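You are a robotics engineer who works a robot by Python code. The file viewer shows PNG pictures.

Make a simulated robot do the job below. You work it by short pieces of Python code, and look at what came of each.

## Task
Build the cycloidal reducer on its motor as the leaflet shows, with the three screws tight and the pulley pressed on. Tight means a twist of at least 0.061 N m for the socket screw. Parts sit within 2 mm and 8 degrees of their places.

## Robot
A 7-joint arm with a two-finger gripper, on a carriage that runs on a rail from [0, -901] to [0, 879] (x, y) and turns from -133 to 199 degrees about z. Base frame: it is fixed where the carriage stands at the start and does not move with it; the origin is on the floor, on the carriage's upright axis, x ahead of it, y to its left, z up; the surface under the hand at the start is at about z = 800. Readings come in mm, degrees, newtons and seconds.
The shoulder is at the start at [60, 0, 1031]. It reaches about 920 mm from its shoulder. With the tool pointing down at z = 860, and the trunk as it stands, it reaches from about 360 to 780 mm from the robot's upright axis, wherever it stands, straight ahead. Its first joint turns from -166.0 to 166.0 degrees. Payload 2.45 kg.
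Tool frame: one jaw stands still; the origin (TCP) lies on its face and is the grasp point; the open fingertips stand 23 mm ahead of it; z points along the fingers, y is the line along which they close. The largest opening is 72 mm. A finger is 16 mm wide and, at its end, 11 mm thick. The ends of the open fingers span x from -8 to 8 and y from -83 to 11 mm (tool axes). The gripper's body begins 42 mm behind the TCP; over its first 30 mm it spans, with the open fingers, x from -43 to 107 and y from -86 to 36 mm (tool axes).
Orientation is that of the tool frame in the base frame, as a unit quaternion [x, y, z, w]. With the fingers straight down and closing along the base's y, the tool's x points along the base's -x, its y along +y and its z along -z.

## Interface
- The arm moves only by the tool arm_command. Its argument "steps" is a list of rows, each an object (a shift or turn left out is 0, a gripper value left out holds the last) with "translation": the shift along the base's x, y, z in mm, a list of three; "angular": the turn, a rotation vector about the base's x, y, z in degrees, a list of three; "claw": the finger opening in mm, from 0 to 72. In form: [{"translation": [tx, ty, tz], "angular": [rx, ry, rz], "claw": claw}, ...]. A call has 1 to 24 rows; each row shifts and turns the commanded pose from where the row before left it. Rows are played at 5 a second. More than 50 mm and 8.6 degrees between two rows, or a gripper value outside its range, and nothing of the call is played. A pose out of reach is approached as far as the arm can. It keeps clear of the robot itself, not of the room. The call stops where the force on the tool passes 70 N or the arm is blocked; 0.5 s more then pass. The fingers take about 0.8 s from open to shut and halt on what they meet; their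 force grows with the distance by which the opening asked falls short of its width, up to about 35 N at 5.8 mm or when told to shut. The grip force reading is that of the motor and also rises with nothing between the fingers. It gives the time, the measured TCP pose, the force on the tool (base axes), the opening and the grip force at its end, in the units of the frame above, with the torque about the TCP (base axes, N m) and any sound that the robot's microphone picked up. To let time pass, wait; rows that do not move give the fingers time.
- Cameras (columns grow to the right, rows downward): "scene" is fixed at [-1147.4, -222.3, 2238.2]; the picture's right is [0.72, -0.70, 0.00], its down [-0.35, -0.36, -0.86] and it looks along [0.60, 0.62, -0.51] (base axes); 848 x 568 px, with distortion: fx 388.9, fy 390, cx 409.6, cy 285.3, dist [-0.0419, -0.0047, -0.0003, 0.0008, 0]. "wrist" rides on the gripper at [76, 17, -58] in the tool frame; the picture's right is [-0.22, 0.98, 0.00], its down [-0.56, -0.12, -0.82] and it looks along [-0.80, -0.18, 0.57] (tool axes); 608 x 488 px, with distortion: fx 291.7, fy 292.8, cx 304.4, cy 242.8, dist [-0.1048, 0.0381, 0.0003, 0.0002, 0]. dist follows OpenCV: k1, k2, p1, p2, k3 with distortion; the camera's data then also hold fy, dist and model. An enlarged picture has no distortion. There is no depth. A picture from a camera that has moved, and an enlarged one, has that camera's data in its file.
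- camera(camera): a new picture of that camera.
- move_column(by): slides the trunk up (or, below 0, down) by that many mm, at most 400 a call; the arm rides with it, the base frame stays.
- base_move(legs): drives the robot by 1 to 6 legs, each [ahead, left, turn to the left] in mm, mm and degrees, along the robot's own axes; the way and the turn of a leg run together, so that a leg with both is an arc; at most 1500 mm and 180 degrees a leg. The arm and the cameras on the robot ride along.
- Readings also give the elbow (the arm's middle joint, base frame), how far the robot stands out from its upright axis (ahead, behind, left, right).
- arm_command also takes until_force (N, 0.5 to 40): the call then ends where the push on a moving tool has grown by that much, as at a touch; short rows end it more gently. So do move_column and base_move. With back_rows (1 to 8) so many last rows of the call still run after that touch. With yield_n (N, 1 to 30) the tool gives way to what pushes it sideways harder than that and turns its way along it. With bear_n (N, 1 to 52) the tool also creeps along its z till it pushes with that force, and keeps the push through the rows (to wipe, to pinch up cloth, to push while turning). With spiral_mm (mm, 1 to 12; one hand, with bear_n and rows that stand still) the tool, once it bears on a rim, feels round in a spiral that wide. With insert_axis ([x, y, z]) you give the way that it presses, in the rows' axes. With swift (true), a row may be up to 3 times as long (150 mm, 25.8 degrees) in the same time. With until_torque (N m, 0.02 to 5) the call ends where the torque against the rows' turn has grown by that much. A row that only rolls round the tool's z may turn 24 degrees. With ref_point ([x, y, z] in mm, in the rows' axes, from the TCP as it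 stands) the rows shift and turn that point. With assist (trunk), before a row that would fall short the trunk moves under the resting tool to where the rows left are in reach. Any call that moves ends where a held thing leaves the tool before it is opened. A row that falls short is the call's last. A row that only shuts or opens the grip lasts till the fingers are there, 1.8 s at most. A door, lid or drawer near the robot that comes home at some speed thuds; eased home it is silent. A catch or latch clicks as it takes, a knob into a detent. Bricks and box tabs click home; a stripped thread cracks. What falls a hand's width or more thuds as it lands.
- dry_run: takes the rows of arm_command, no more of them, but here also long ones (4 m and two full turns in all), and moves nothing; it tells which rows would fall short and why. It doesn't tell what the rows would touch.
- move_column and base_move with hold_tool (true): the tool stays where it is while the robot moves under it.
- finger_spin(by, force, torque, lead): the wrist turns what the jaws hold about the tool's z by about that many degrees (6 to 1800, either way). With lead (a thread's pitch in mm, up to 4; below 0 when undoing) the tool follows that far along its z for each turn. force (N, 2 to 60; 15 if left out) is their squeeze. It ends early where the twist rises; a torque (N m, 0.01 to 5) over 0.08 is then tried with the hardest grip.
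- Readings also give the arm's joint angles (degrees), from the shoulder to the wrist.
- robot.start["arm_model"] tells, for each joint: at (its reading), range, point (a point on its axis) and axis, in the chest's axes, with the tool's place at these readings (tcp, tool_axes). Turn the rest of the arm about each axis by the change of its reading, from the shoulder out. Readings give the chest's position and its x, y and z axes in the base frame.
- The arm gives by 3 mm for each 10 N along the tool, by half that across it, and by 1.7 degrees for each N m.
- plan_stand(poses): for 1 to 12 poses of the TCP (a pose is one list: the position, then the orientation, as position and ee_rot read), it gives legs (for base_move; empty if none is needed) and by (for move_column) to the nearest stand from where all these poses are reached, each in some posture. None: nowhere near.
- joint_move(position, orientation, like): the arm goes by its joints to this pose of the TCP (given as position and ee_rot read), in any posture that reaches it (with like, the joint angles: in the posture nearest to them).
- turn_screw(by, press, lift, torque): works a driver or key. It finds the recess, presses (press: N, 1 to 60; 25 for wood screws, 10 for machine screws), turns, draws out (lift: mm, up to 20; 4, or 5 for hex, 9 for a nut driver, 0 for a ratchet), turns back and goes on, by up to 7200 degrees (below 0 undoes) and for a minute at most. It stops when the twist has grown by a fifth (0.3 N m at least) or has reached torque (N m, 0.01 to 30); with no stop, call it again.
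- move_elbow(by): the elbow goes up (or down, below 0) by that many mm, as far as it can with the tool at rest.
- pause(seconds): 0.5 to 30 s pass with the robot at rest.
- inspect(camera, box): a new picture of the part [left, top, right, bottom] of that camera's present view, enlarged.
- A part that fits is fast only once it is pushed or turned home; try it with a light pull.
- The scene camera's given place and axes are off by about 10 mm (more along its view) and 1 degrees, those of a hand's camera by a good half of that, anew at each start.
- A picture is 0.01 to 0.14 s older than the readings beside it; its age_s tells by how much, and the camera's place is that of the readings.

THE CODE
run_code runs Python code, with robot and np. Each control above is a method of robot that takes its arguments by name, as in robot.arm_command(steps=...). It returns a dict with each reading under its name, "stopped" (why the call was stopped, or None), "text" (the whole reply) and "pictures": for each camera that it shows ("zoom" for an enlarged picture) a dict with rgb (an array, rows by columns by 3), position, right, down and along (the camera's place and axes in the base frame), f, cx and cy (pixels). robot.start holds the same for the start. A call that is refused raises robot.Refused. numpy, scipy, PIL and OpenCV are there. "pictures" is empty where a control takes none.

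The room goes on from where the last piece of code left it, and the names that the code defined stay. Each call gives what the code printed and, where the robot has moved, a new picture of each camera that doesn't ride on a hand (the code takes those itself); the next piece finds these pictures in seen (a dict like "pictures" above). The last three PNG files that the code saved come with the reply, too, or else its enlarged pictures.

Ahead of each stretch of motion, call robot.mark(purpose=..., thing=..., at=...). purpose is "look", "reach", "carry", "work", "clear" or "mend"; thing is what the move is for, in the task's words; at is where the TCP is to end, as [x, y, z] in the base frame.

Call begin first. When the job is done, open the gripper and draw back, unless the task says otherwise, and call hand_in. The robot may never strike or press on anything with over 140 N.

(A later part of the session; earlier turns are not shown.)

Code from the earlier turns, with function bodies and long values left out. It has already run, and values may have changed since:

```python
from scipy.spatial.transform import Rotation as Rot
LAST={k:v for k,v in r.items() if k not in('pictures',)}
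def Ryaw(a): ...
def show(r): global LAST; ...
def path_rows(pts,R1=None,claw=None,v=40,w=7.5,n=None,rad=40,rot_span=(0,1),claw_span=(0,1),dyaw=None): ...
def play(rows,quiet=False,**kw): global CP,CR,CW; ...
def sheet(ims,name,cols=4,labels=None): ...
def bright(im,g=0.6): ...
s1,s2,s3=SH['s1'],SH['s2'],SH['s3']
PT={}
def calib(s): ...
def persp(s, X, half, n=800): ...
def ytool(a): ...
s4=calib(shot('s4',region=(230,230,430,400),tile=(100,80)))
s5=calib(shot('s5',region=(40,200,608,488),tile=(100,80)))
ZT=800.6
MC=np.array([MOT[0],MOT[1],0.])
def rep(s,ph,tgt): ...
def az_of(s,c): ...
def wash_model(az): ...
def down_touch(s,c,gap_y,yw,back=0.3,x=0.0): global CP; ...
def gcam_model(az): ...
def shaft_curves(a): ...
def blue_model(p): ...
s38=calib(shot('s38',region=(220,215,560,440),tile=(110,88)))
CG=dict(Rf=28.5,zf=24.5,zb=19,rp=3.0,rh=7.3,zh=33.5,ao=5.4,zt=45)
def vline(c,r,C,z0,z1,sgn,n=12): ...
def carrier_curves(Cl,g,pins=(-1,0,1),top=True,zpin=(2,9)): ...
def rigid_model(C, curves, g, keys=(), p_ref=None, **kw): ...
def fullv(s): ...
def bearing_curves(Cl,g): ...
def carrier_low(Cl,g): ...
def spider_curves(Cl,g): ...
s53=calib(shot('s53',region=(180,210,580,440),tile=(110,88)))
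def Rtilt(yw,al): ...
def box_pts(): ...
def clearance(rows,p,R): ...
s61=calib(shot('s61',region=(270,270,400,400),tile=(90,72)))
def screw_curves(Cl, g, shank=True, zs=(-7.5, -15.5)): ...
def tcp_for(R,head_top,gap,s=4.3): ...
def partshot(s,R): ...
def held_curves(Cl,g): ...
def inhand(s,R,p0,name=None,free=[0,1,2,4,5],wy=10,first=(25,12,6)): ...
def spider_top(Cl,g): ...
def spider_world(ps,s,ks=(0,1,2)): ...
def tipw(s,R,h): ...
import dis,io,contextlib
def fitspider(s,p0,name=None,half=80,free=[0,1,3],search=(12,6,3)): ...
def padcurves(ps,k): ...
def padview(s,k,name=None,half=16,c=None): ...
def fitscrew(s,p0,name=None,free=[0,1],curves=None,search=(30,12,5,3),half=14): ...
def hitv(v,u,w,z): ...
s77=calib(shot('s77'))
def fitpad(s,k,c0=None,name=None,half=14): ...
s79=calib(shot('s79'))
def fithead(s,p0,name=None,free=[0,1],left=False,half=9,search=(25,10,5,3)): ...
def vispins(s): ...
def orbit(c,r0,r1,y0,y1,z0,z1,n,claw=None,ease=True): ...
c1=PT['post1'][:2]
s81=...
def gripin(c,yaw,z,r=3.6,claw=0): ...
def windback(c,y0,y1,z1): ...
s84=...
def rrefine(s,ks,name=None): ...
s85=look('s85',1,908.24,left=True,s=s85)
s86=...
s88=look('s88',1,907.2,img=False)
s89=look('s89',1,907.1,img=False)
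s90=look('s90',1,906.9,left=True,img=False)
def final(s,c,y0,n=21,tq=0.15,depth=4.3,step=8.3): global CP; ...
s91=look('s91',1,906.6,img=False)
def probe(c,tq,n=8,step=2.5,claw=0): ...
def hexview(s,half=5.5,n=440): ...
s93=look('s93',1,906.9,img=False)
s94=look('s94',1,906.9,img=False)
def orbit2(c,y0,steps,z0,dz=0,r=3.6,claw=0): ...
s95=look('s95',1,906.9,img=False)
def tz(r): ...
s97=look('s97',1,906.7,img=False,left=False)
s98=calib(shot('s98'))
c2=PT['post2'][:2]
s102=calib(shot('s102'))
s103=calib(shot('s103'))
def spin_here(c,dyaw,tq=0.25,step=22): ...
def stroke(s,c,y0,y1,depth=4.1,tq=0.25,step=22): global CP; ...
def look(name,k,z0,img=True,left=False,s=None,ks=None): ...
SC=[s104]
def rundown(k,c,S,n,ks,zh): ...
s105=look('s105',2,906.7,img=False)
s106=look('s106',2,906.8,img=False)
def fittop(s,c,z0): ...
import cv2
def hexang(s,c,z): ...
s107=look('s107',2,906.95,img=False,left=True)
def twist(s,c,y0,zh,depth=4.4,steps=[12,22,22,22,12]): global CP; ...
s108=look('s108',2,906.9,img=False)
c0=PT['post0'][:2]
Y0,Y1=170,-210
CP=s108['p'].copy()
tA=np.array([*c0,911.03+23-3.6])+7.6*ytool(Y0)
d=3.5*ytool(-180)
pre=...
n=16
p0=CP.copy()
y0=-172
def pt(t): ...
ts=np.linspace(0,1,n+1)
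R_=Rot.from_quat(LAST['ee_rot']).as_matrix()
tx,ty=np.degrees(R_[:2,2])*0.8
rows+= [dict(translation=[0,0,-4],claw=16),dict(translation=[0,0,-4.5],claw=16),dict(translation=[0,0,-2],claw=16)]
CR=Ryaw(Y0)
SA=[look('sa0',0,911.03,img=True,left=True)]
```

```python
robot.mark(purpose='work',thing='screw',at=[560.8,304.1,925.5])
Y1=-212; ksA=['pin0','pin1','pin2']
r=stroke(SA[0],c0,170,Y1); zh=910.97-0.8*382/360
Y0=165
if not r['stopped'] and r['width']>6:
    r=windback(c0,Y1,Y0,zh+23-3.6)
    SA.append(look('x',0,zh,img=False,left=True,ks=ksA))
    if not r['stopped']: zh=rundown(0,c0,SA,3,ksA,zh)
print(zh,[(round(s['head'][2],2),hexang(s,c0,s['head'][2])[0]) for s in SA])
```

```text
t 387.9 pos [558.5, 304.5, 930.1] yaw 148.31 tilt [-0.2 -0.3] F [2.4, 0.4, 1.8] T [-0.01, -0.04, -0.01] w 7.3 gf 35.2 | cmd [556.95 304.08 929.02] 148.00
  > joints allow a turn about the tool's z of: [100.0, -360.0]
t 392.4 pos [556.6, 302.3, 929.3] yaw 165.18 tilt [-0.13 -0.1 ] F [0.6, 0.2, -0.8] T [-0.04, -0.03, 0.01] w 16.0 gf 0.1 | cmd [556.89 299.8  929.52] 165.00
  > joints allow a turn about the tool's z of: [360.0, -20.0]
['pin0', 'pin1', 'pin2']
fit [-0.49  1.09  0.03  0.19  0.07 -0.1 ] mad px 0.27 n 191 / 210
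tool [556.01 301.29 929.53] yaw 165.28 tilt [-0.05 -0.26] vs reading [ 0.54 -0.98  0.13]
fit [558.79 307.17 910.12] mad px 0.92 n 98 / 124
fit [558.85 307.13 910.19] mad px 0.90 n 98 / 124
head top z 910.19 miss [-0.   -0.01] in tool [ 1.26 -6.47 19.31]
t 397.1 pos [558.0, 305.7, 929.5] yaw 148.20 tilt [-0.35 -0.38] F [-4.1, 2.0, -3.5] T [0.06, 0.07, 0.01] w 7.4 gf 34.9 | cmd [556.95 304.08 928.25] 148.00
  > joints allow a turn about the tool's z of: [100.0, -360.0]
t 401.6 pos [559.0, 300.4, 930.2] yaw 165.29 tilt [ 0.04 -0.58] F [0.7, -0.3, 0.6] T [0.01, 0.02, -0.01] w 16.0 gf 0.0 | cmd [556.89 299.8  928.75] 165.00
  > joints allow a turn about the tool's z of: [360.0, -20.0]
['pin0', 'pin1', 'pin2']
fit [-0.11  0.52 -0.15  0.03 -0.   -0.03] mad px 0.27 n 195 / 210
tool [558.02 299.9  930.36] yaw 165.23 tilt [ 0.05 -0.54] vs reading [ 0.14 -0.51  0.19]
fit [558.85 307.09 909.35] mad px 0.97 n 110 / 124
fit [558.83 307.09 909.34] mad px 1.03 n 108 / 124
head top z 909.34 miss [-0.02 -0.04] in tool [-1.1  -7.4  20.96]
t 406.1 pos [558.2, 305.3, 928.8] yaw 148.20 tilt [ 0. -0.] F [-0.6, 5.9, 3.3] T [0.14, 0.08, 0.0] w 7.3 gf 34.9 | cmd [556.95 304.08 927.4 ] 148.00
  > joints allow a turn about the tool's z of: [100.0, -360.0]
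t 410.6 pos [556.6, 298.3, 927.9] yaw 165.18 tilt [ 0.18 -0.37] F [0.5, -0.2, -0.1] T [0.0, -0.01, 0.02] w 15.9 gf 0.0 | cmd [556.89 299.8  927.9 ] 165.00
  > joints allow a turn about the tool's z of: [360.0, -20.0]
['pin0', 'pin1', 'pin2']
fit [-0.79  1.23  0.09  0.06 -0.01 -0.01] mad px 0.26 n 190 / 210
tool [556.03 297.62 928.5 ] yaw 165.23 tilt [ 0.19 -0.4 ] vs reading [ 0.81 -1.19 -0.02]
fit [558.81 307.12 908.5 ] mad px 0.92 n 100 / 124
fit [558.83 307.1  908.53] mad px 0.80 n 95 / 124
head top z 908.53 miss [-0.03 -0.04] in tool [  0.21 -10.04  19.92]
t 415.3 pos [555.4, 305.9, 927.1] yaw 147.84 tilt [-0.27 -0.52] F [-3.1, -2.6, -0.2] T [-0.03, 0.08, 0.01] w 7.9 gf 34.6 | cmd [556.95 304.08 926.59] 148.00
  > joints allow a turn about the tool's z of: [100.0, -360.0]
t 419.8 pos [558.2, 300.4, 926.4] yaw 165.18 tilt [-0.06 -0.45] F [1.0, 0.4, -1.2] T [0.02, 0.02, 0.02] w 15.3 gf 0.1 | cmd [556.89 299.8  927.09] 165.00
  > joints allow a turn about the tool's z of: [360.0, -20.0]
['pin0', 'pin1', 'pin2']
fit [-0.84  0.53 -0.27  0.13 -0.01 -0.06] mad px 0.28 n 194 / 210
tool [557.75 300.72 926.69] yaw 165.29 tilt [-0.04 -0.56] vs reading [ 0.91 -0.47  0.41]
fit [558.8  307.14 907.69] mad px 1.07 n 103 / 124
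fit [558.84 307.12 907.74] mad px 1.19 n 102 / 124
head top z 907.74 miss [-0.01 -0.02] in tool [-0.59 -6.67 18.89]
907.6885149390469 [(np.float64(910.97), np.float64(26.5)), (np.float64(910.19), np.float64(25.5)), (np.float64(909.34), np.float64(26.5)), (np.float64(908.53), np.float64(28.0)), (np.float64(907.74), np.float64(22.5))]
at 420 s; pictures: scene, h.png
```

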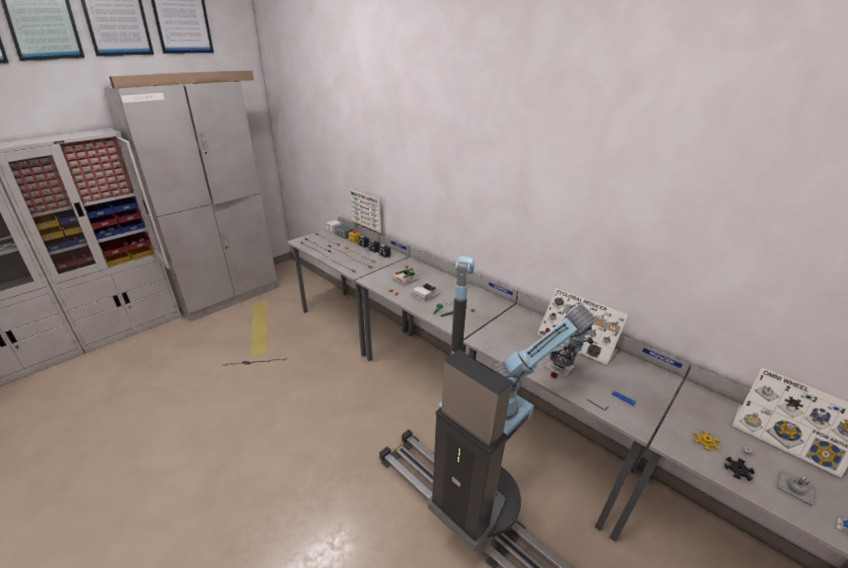

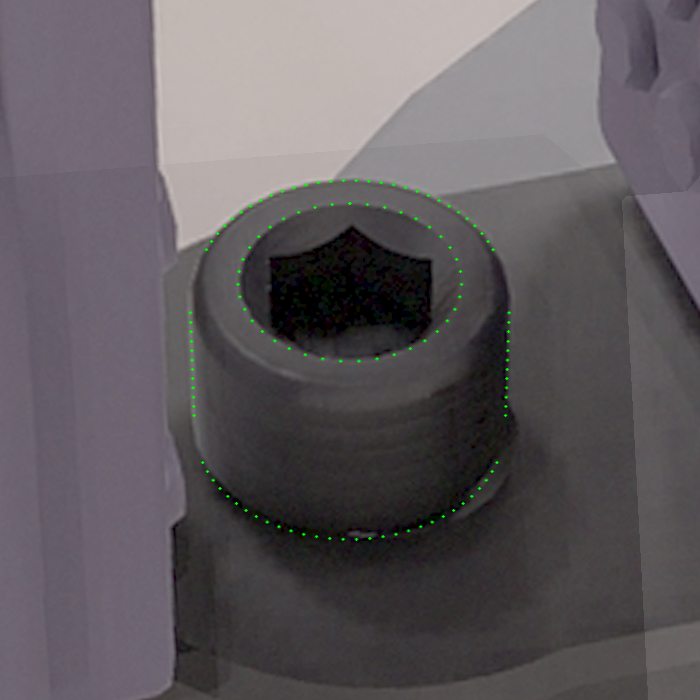

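```python
r=stroke(SA[-1],c0,165,-150)
zh=907.72-0.8*298/360
if not r['stopped']:
    r=windback(c0,-150,-20,zh+23-3.9)
    s109=look('s109',0,zh,img=False,left=True)
    print(hexang(s109,c0,s109['head'][2]))
```

```text
t 423.8 pos [561.9, 304.5, 925.9] yaw -149.98 tilt [ 0.2 -0.3] F [0.6, 1.5, -0.1] T [0.05, -0.04, 0.01] w 7.7 gf 34.8 | cmd [560.66 304.02 925.94] -150.00
  > joints allow a turn about the tool's z of: [160.0, -330.0]
t 425.9 pos [561.2, 314.1, 927.0] yaw -19.34 tilt [0.08 0.45] F [-0.2, -1.1, 0.0] T [-0.03, -0.03, -0.03] w 15.6 gf 0.0 | cmd [561.46 314.28 926.16] -20.00
  > joints allow a turn about the tool's z of: [290.0, -200.0]
['pin1', 'pin4', 'pin7', 'pin8']
fit [-0.76  0.05 -0.31 -0.07  0.02  0.09] mad px 0.28 n 265 / 280
tool [561.3  314.18 928.2 ] yaw -19.46 tilt [0.07 0.52] vs reading [ 0.67 -0.08  0.25]
fit [559.01 306.89 907.06] mad px 1.28 n 81 / 124
fit [558.83 307.07 907.32] mad px 1.22 n 86 / 124
head top z 907.32 miss [-0.06 -0.09] in tool [-0.08 -7.64 20.8 ]
(np.float64(18.0), 2.67)
at 426 s; pictures: scene, h.png
```

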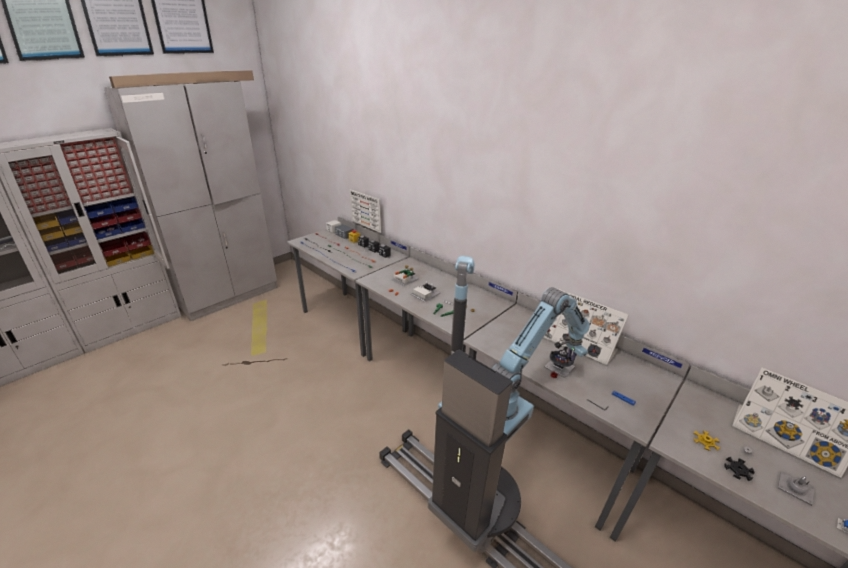

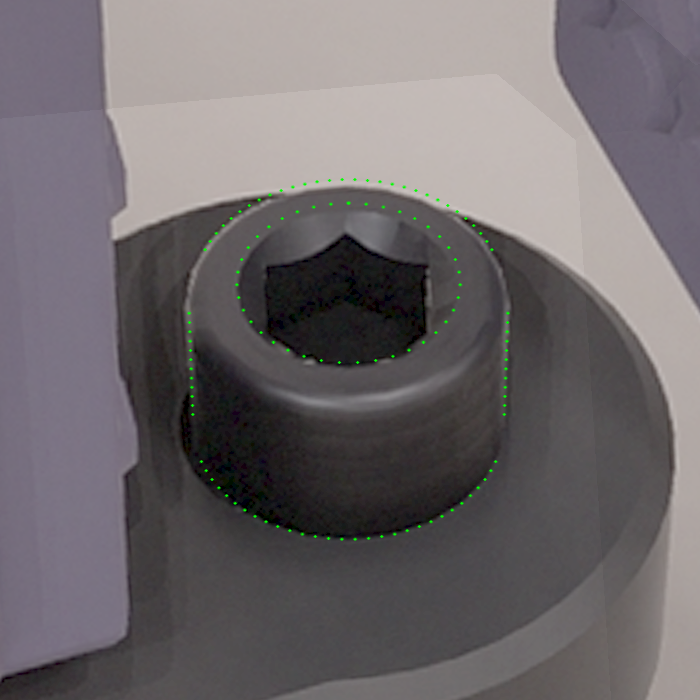

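```python
r=twist(s109,c0,-20,907.06,depth=4.2,steps=[8,20,22,22,22,22,22,12])
s110=look('s110',0,906.9,img=False)
print(hexang(s110,c0,s110['head'][2]))
```

```text
t 428.5 pos [558.7, 304.4, 926.3] yaw -169.90 tilt [ 0.03 -0.34] F [-4.0, 2.6, 4.7] T [0.07, 0.12, 0.11] w 7.7 gf 34.9 | cmd [559.48 303.59 925.46] -170.00
  > joints allow a turn about the tool's z of: [140.0, -350.0]
['pin0', 'pin1', 'pin7']
fit [-0.79  0.1  -0.12  0.17  0.08 -0.22] mad px 0.30 n 183 / 210
tool [558.48 304.17 926.94] yaw -169.70 tilt [ 0.1  -0.49] vs reading [ 0.94 -0.06  0.25]
fit [558.82 307.13 906.9 ] mad px 0.78 n 83 / 112
fit [558.85 307.12 906.94] mad px 0.73 n 85 / 112
head top z 906.94 miss [-0.   -0.01] in tool [ 0.9  -3.03 19.97]
(np.float64(15.0), 2.51)
at 428 s; pictures: scene, h.png
```

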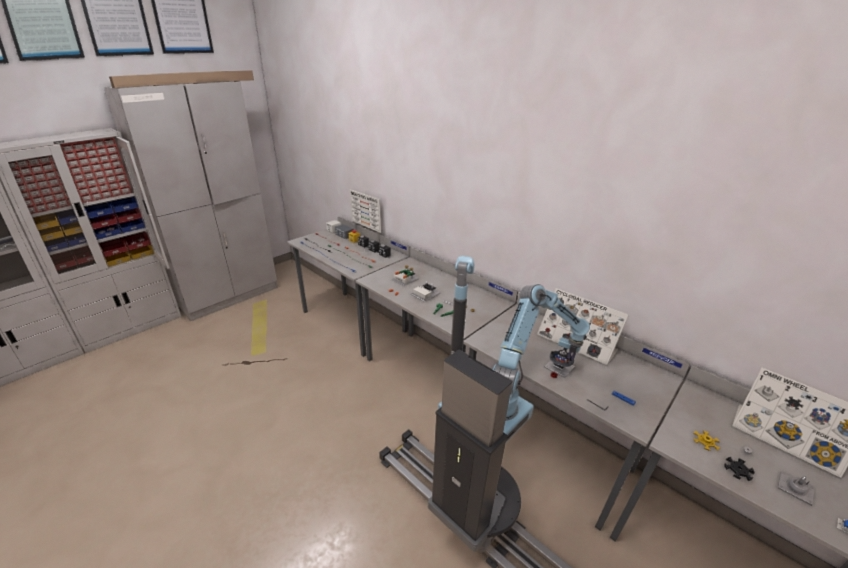

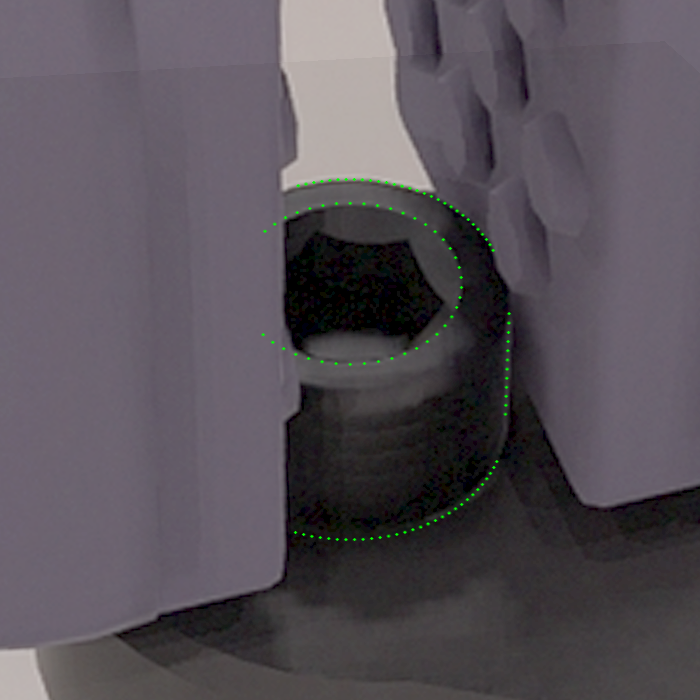

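```python
print(tz(LAST))
print([tz(robot.pause(seconds=0.5)) for i in range(2)])
CP=s110['p'].copy(); CP[2]=925.6
r=windback(c0,-170,-75,906.95+23-4.3)
s111=look('s111',0,906.95,img=False,left=True)
print(hexang(s111,c0,s111['head'][2]))
```

```text
0.098
[0.036, 0.051]
t 431.4 pos [570.3, 308.0, 924.4] yaw -74.72 tilt [ 0.41 -0.03] F [0.4, -0.3, 0.0] T [0.03, 0.0, 0.04] w 16.4 gf 0.1 | cmd [566.2  309.1  925.65] -75.00
  > joints allow a turn about the tool's z of: [240.0, -260.0]
['pin1', 'pin7', 'pin8']
fit [ 1.53 -0.25 -0.06  0.01 -0.04 -0.06] mad px 0.72 n 171 / 210
tool [568.48 307.88 924.97] yaw -74.69 tilt [0.33 0.02] vs reading [-0.15  0.25  0.07]
fit [558.92 307.36 906.95] mad px 0.76 n 94 / 124
fit [558.92 307.13 906.74] mad px 0.87 n 93 / 124
head top z 906.74 miss [ 0.05 -0.  ] in tool [ 1.84 -9.58 18.18]
(np.float64(12.5), 2.34)
at 431 s; pictures: scene, h.png
```

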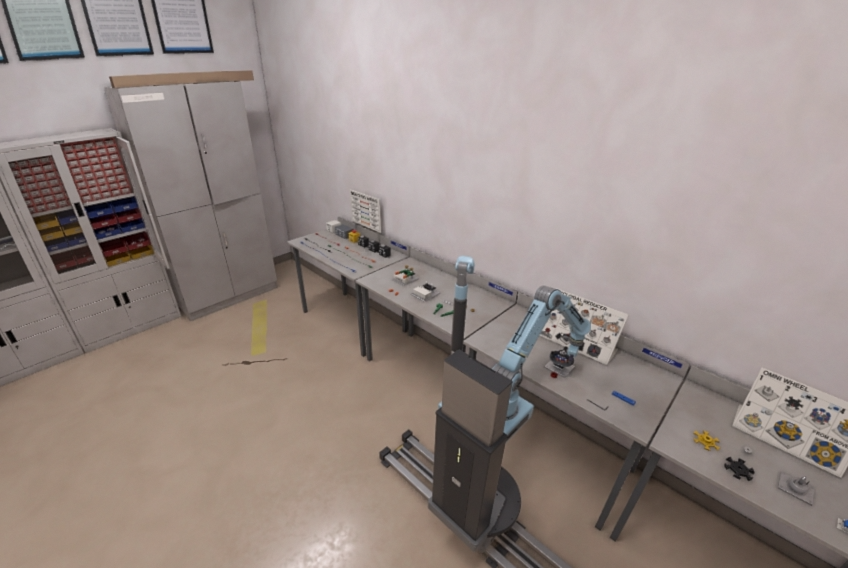

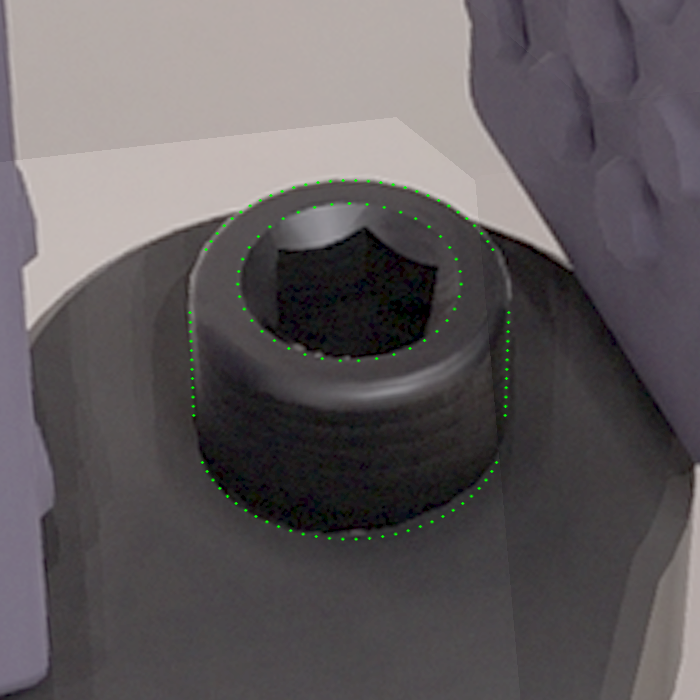

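```python
CP=0.7*s111['p']+0.3*CP; z0=906.85+23-4.5
g=np.array(gripin(c0,-75,z0)[0]['translation'])
rows=[dict(translation=[float(x) for x in g*0.6],claw=16),dict(translation=[float(x) for x in g*0.4],claw=11),dict(claw=0),dict(claw=0)]+orbit2(c0,-75,[12,22,22,22,12],z0,-0.3)
r=play(rows,swift=True,until_torque=0.3); print(tz(r))
s112=look('s112',0,906.9,img=False)
print(hexang(s112,c0,s112['head'][2]))
```

```text
t 434.1 pos [559.7, 304.6, 926.2] yaw -164.49 tilt [ 0.36 -0.07] F [-0.1, 1.1, 4.6] T [0.03, 0.01, 0.08] w 8.0 gf 34.8 | cmd [559.79 303.66 925.05] -165.00
  > joints allow a turn about the tool's z of: [150.0, -350.0]
0.081
['pin0', 'pin1']
fit [-0.28  1.3   0.07  0.02 -0.08 -0.1 ] mad px 0.27 n 133 / 140
tool [558.85 303.62 926.88] yaw -164.44 tilt [ 0.31 -0.11] vs reading [ 0.44 -1.32 -0.03]
fit [558.88 307.05 906.9 ] mad px 0.81 n 85 / 112
fit [558.85 307.04 906.88] mad px 0.72 n 83 / 112
head top z 906.88 miss [ 0.   -0.09] in tool [ 0.85 -3.46 20.  ]
(np.float64(41.0), 2.46)
at 434 s; pictures: scene, h.png
```

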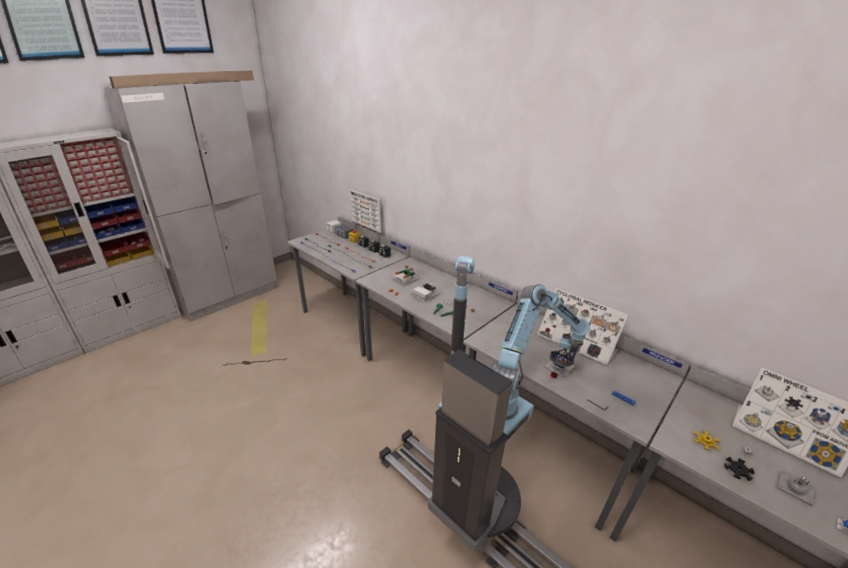

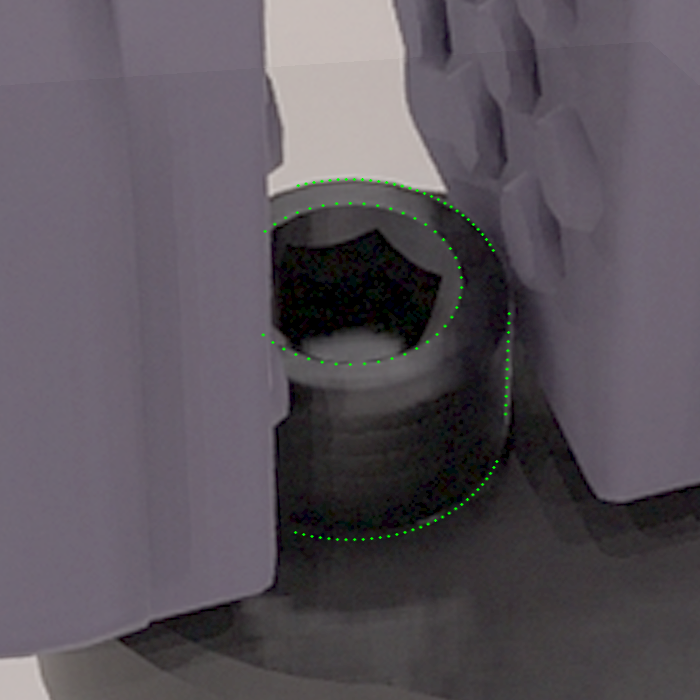

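```python
for nm,s in (('110',s110),('112',s112)):
    t=calib(dict(s)); 
    with contextlib.redirect_stdout(io.StringIO()): rrefine(t,['pin0','pin1'])
    print(nm,fittop(t,c0,906.9)[0])
r=robot.finger_spin(by=90,force=35,torque=0.1)
show(r)
CP=np.array(r['position'])
s113=look('s113',0,906.85,img=False)
print(hexang(s113,c0,s113['head'][2]), fittop(s113,c0,906.9)[0])
```

```text
110 906.8929015898194
112 906.8582151442927
t 446.3 pos [558.0, 303.8, 926.5] yaw 154.71 tilt [ 0.29 -0.3 ] F [-0.7, -0.7, -0.2] T [-0.04, 0.04, 0.0] w 14.2 gf 0.1 | cmd [559.79 303.66 925.05] -165.00
STOPPED: the twist at the wrist rose to the torque asked for
  > mean force: [-0.64, -1.27, 0.11]
  > fingers rolled: 59.0
  > strokes: 2
  > stopped: the twist at the wrist rose to the torque asked for
['pin0', 'pin1', 'pin2']
fit [-1.15  0.55 -0.41  0.09 -0.03  0.02] mad px 0.29 n 196 / 210
tool [557.91 303.77 927.04] yaw 154.61 tilt [ 0.27 -0.42] vs reading [ 1.15 -0.49  0.5 ]
fit [558.86 307.02 906.85] mad px 1.35 n 85 / 112
fit [558.84 307.06 906.77] mad px 1.33 n 80 / 112
head top z 906.77 miss [-0.06 -0.07] in tool [-0.73 -3.54 20.25]
(np.float64(38.5), 2.46) 906.7280808650482
at 446 s; pictures: scene, h.png
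```

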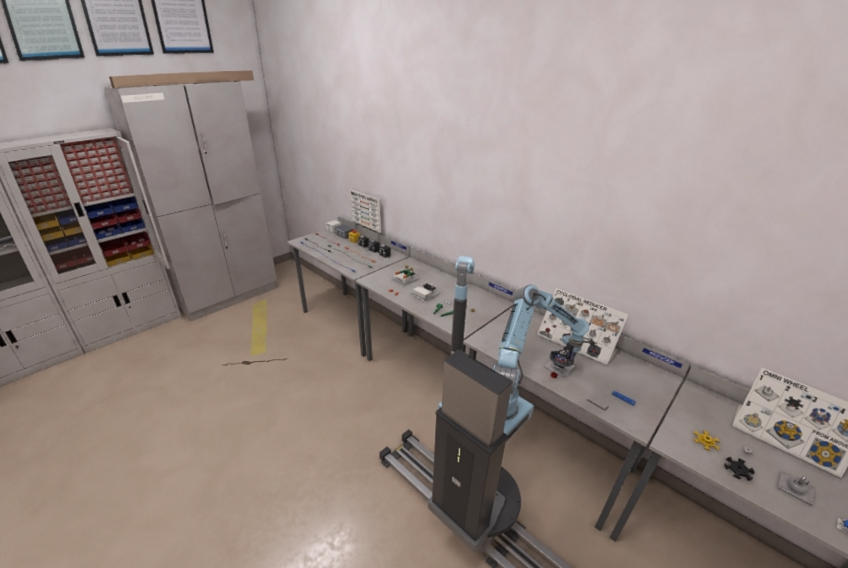

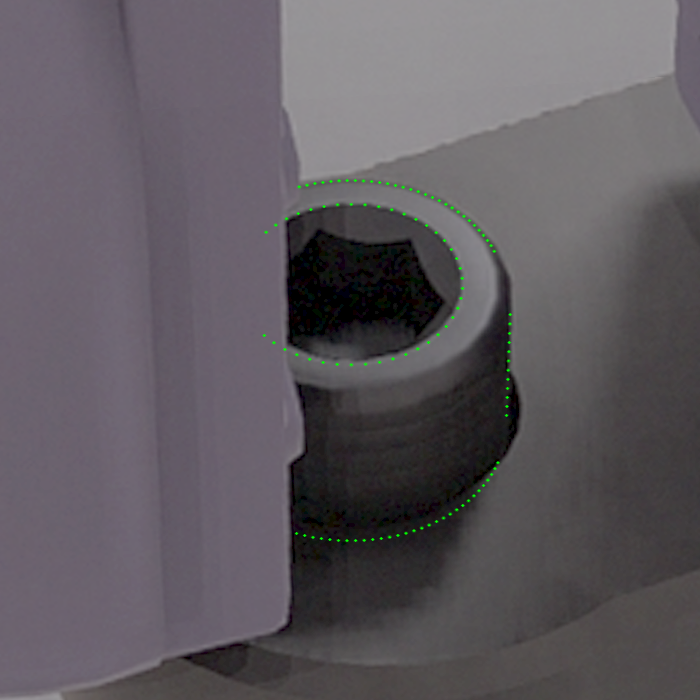

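```python
print('A series',[round(fittop(s,c0,s['head'][2])[0]+t/450,2) for s,t in zip(SA,[0,361,720,1078.5,1444])])
for nm,s,t in [('109',s109,1748.5),('110',s110,1811.5),('111',s111,1814),('112',s112,1845.5),('113',s113,1848)]:
    print('A',nm,round(fittop(s,c0,906.9)[0]+t/450,2))
print('C series',[round(fittop(s,c2,s['head'][2])[0]+t/450,2) for s,t in zip(SC,[0,342,652,996,1317,1659])])
for nm,s,t in [('105',s105,1810),('106',s106,1814.5),('107',s107,1815),('108',s108,1820),('SA0',SA[0],1820),('SA2',SA[2],1820),('SA4',SA[4],1820),('113',s113,1820)]:
    print('C',nm,round(fittop(s,c2,906.95)[0]+t/450,2))
for nm,s,t in [('79',s79,0),('81',s81,255.5),('84',s84,866),('85',s85,1188),('86',s86,1512),('88',s88,1673),('89',s89,1801.5),('90',s90,1806),('91',s91,1811.5),('93',s93,1811.5),('94',s94,1811.5),('95',s95,1826),('97',s97,1828),('98',s98,1828),('109',s109,1828)]:
    print('B',nm,round(fittop(s,c1,910.95-t/450)[0]+t/450,2))
```

```text
A series [np.float64(910.96), np.float64(910.98), np.float64(910.93), np.float64(910.92), np.float64(910.96)]
A 109 910.97
A 110 910.95
A 111 910.77
A 112 910.96
A 113 910.83
C series [np.float64(910.98), np.float64(911.01), np.float64(911.05), np.float64(911.01), np.float64(910.99), np.float64(911.01)]
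C 105 910.93
C 106 911.05
C 107 910.96
C 108 911.01
C SA0 910.85
C SA2 911.03
C SA4 911.02
C 113 911.03
B 79 910.9
B 81 910.94
B 84 910.9
B 85 910.91
B 86 910.85
B 88 911.0
B 89 910.87
B 90 910.86
B 91 910.97
B 93 910.88
B 94 910.93
B 95 910.74
B 97 910.9
B 98 910.88
B 109 910.96
at 446 s; pictures: none, as the robot has not moved
```

```python
def topview(s,c,z,half,n=700,g=0.6,ticks=None):
    v=persp(s,np.array([c[0],c[1],z]),half*1.5,1400)
    gg=np.linspace(-half,half,n); xx,yy=np.meshgrid(gg,-gg)
    P=np.stack([c[0]+xx,c[1]+yy,np.full_like(xx,z)],-1)-np.array(v['position'])
    d=P@np.array(v['along']); u=v['cx']+v['f']*(P@np.array(v['right']))/d; w=v['cy']+v['f']*(P@np.array(v['down']))/d
    im=cv2.remap(np.asarray(bright(v['rgb'],g)),u.astype(np.float32),w.astype(np.float32),cv2.INTER_LINEAR)
    cv2.drawMarker(im,(n//2,n//2),(0,255,0),cv2.MARKER_CROSS,14,1)
    return im
L=[('s5',s5),('s38',s38),('s53',s53),('s61',s61),('s4',s4),('s3',s3)]
sheet([topview(s,PT['pul'],814.7,22,600) for n_,s in L],'a.png',cols=3,labels=[n_ for n_,s in L])
L=[('s102',s102),('s77',s77),('s103',s103),('SA4',SA[4]),('s86',s86),('s109',s109)]
sheet([topview(s,MC,914.3,9,500) for n_,s in L],'b.png',cols=3,labels=[n_ for n_,s in L])
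print(CG)
```

```text
{'Rf': np.float64(28.98010766326345), 'zf': np.float64(23.820123641559555), 'zb': np.float64(17.795208619825686), 'rp': np.float64(2.9842429064868194), 'rh': np.float64(7.438678743370701), 'zh': np.float64(33.83987259364271), 'ao': np.float64(5.466285180599241), 'zt': np.float64(45.575974082223226)}
at 446 s; pictures: a.png, b.png
```

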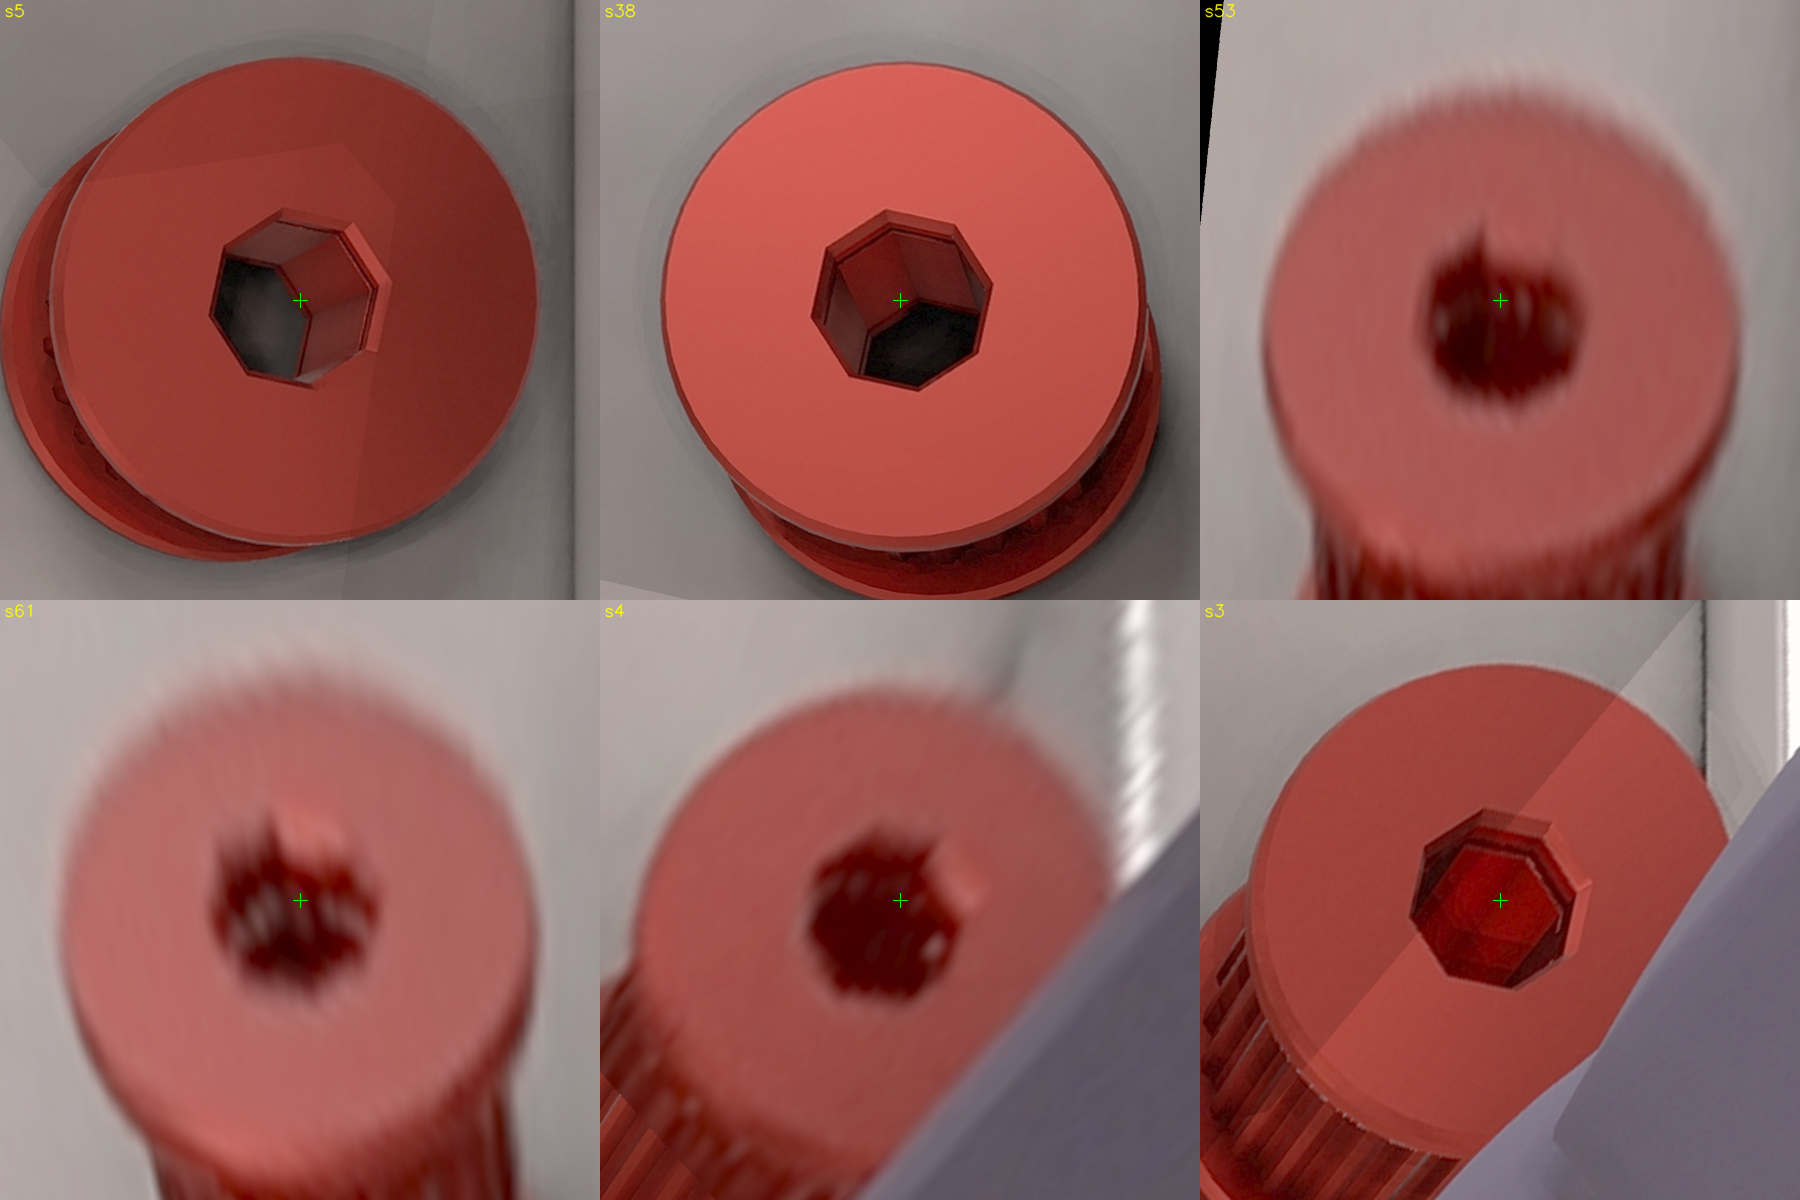

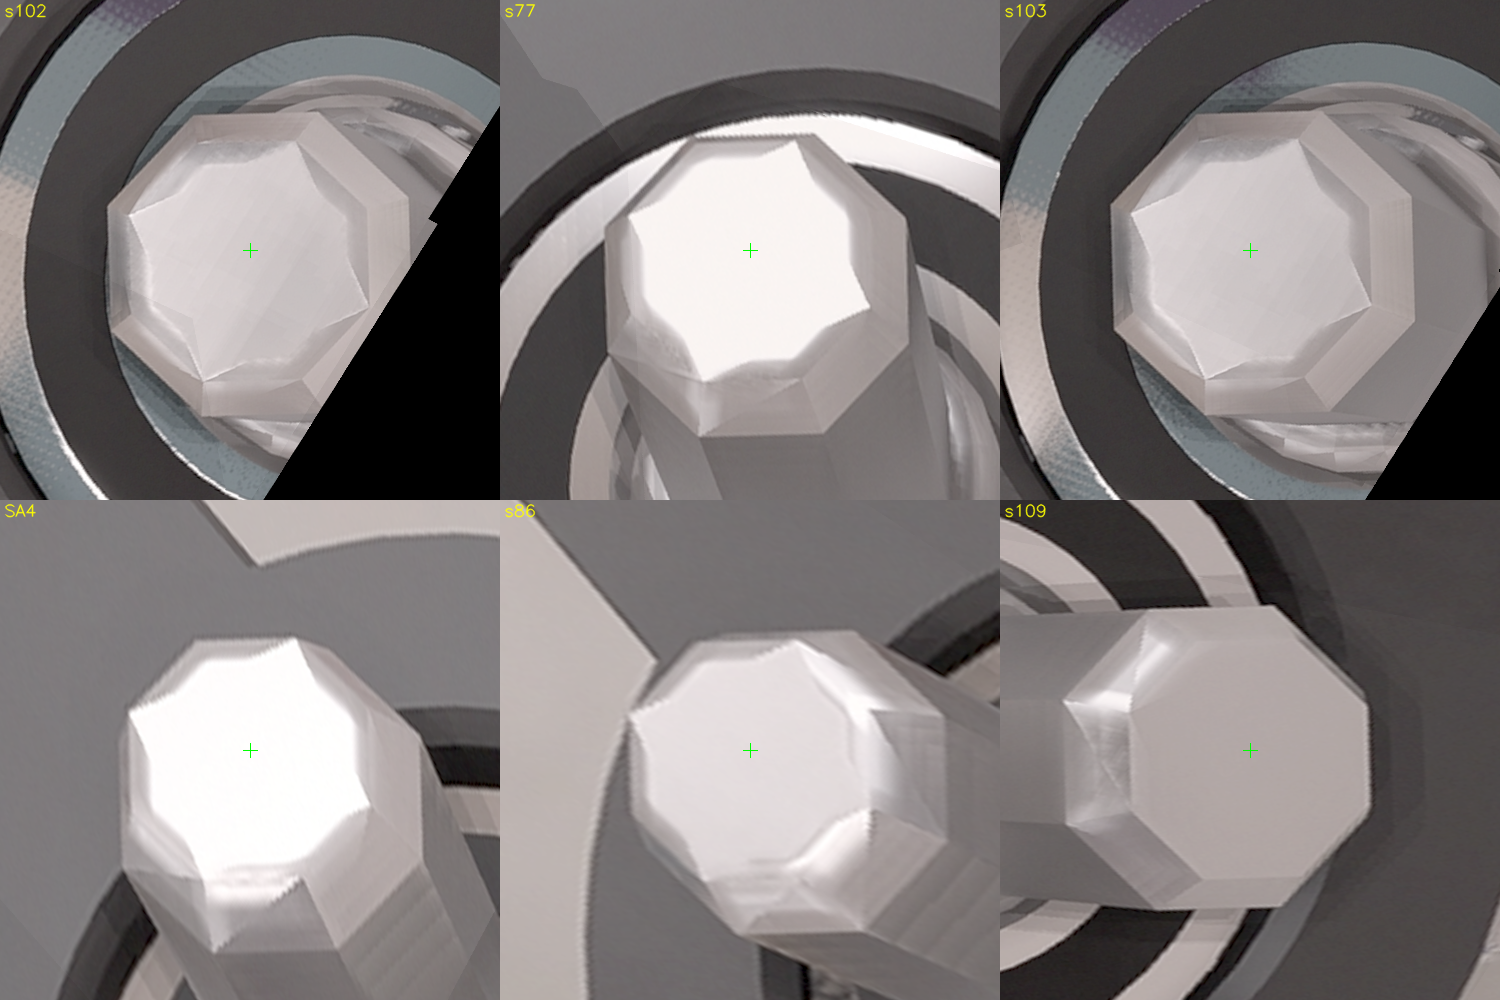

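```python
CP=s113['p'].copy(); CR=Ryaw(154.6)
robot.mark(purpose='clear',thing='screw',at=[557,302,950])
r=play([dict(translation=[float(x) for x in 1.5*ytool(154.6)+np.array([0,0,2])],claw=18),dict(translation=[0,0,8],claw=20),dict(translation=[0,0,12],claw=24)])
s114=look('s114',0,906.75,img=True,left=True)
print('A top',fittop(s114,c0,906.8)[0],hexang(s114,c0,906.8))
RP=Rtilt(8,15)
pul=np.array([490.8,346.7,814.7])
def tcp_pul(R,pul,gap,zc=1.8,xo=1.0):
    # fixed pad 'gap' from the flange; lowest finger corner zc above the table; flange centre at tool x = xo
    z=ZT+zc-(R@np.array([8,0,23]))[2]
    p=pul+R[:,1]*(17.6+gap); p[2]=z
    f=np.array([R[0,0],R[1,0],0]); f/=np.linalg.norm(f)
    q=np.array([pul[0],pul[1],pul[2]-1.0])
    x=(R.T@(q-p))[0]; p=p+f*(x-xo)/(R[:,0]@f)
    return p
tP=tcp_pul(RP,pul,4.0); print(tP,RP.T@(pul-tP))
hov=tP+np.array([-4,0,32])
rows=path_rows([CP+np.array([-20,10,8]),np.array([470,360,945]),hov+np.array([-5,0,30]),hov],R1=RP,dyaw=213,claw=44,v=20,w=18,rad=25,rot_span=(0.0,0.72))
A=np.array([r_.get('angular',[0,0,0]) for r_ in rows]);T=np.array([r_['translation'] for r_ in rows])
print(len(rows),A.round(0),(CP+np.cumsum(T,0)).round(0))
print(clearance(rows+[dict(translation=list((tP-hov)/2))]*2,CP,CR))
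```

```text
t 447.3 pos [558.3, 303.6, 948.6] yaw 154.71 tilt [ 0.26 -0.41] F [-1.0, 0.1, 0.1] T [-0.01, 0.01, -0.03] w 23.6 gf 0.1 | cmd [557.26 302.42 949.04] 154.60
  > joints allow a turn about the tool's z of: [110.0, -360.0]
['pin0', 'pin1', 'pin2', 'pin7']
fit [-0.24  0.74 -0.08  0.12 -0.    0.04] mad px 0.29 n 251 / 280
tool [556.99 303.2  948.7 ] yaw 154.63 tilt [ 0.24 -0.53] vs reading [ 0.2  -0.6   0.19]
fit [558.77 307.15 906.75] mad px 0.91 n 83 / 124
fit [558.83 307.09 906.85] mad px 1.02 n 81 / 124
head top z 906.85 miss [-0.03 -0.04] in tool [-0.32 -4.63 41.82]
A top 906.8580305491801 (np.float64(36.0), 2.23)
[485.37 367.75 826.69] [  0.74 -21.6   12.21]
19 [[-0.  0.  4.]
 [-1.  0. 11.]
 [-2.  0. 18.]
 [-2.  0. 18.]
 [-2.  0. 18.]
 [-2.  0. 18.]
 [-2.  0. 18.]
 [-2.  0. 18.]
 [-2.  0. 18.]
 [-2.  0. 18.]
 [-2.  0. 18.]
 [-2.  0. 18.]
 [-2.  0. 18.]
 [-0.  0.  3.]
 [-0.  0.  0.]
 [-0.  0.  0.]
 [-0.  0.  0.]
 [-0.  0.  0.]
 [-0.  0.  0.]] [[555. 303. 950.]
 [550. 306. 952.]
 [540. 312. 954.]
 [531. 318. 955.]
 [521. 324. 954.]
 [512. 330. 953.]
 [503. 336. 951.]
 [494. 343. 949.]
 [485. 349. 947.]
 [478. 355. 942.]
 [473. 360. 933.]
 [473. 363. 923.]
 [474. 365. 912.]
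 [475. 366. 901.]
 [477. 367. 890.]
 [478. 367. 879.]
 [480. 368. 868.]
 [481. 368. 861.]
 [481. 368. 859.]]
[14.6, 13.7, 17.7, 17.2, 16.2, 17.6, 17.4, 17.1, 19.9, 19.5, 20.8, 24.4, 23.7, 21.4, 19.8, 18.1, 8.2, 1.6, 0.0, 0.0, 0.0]
at 447 s; pictures: scene, r.png, h.png
```

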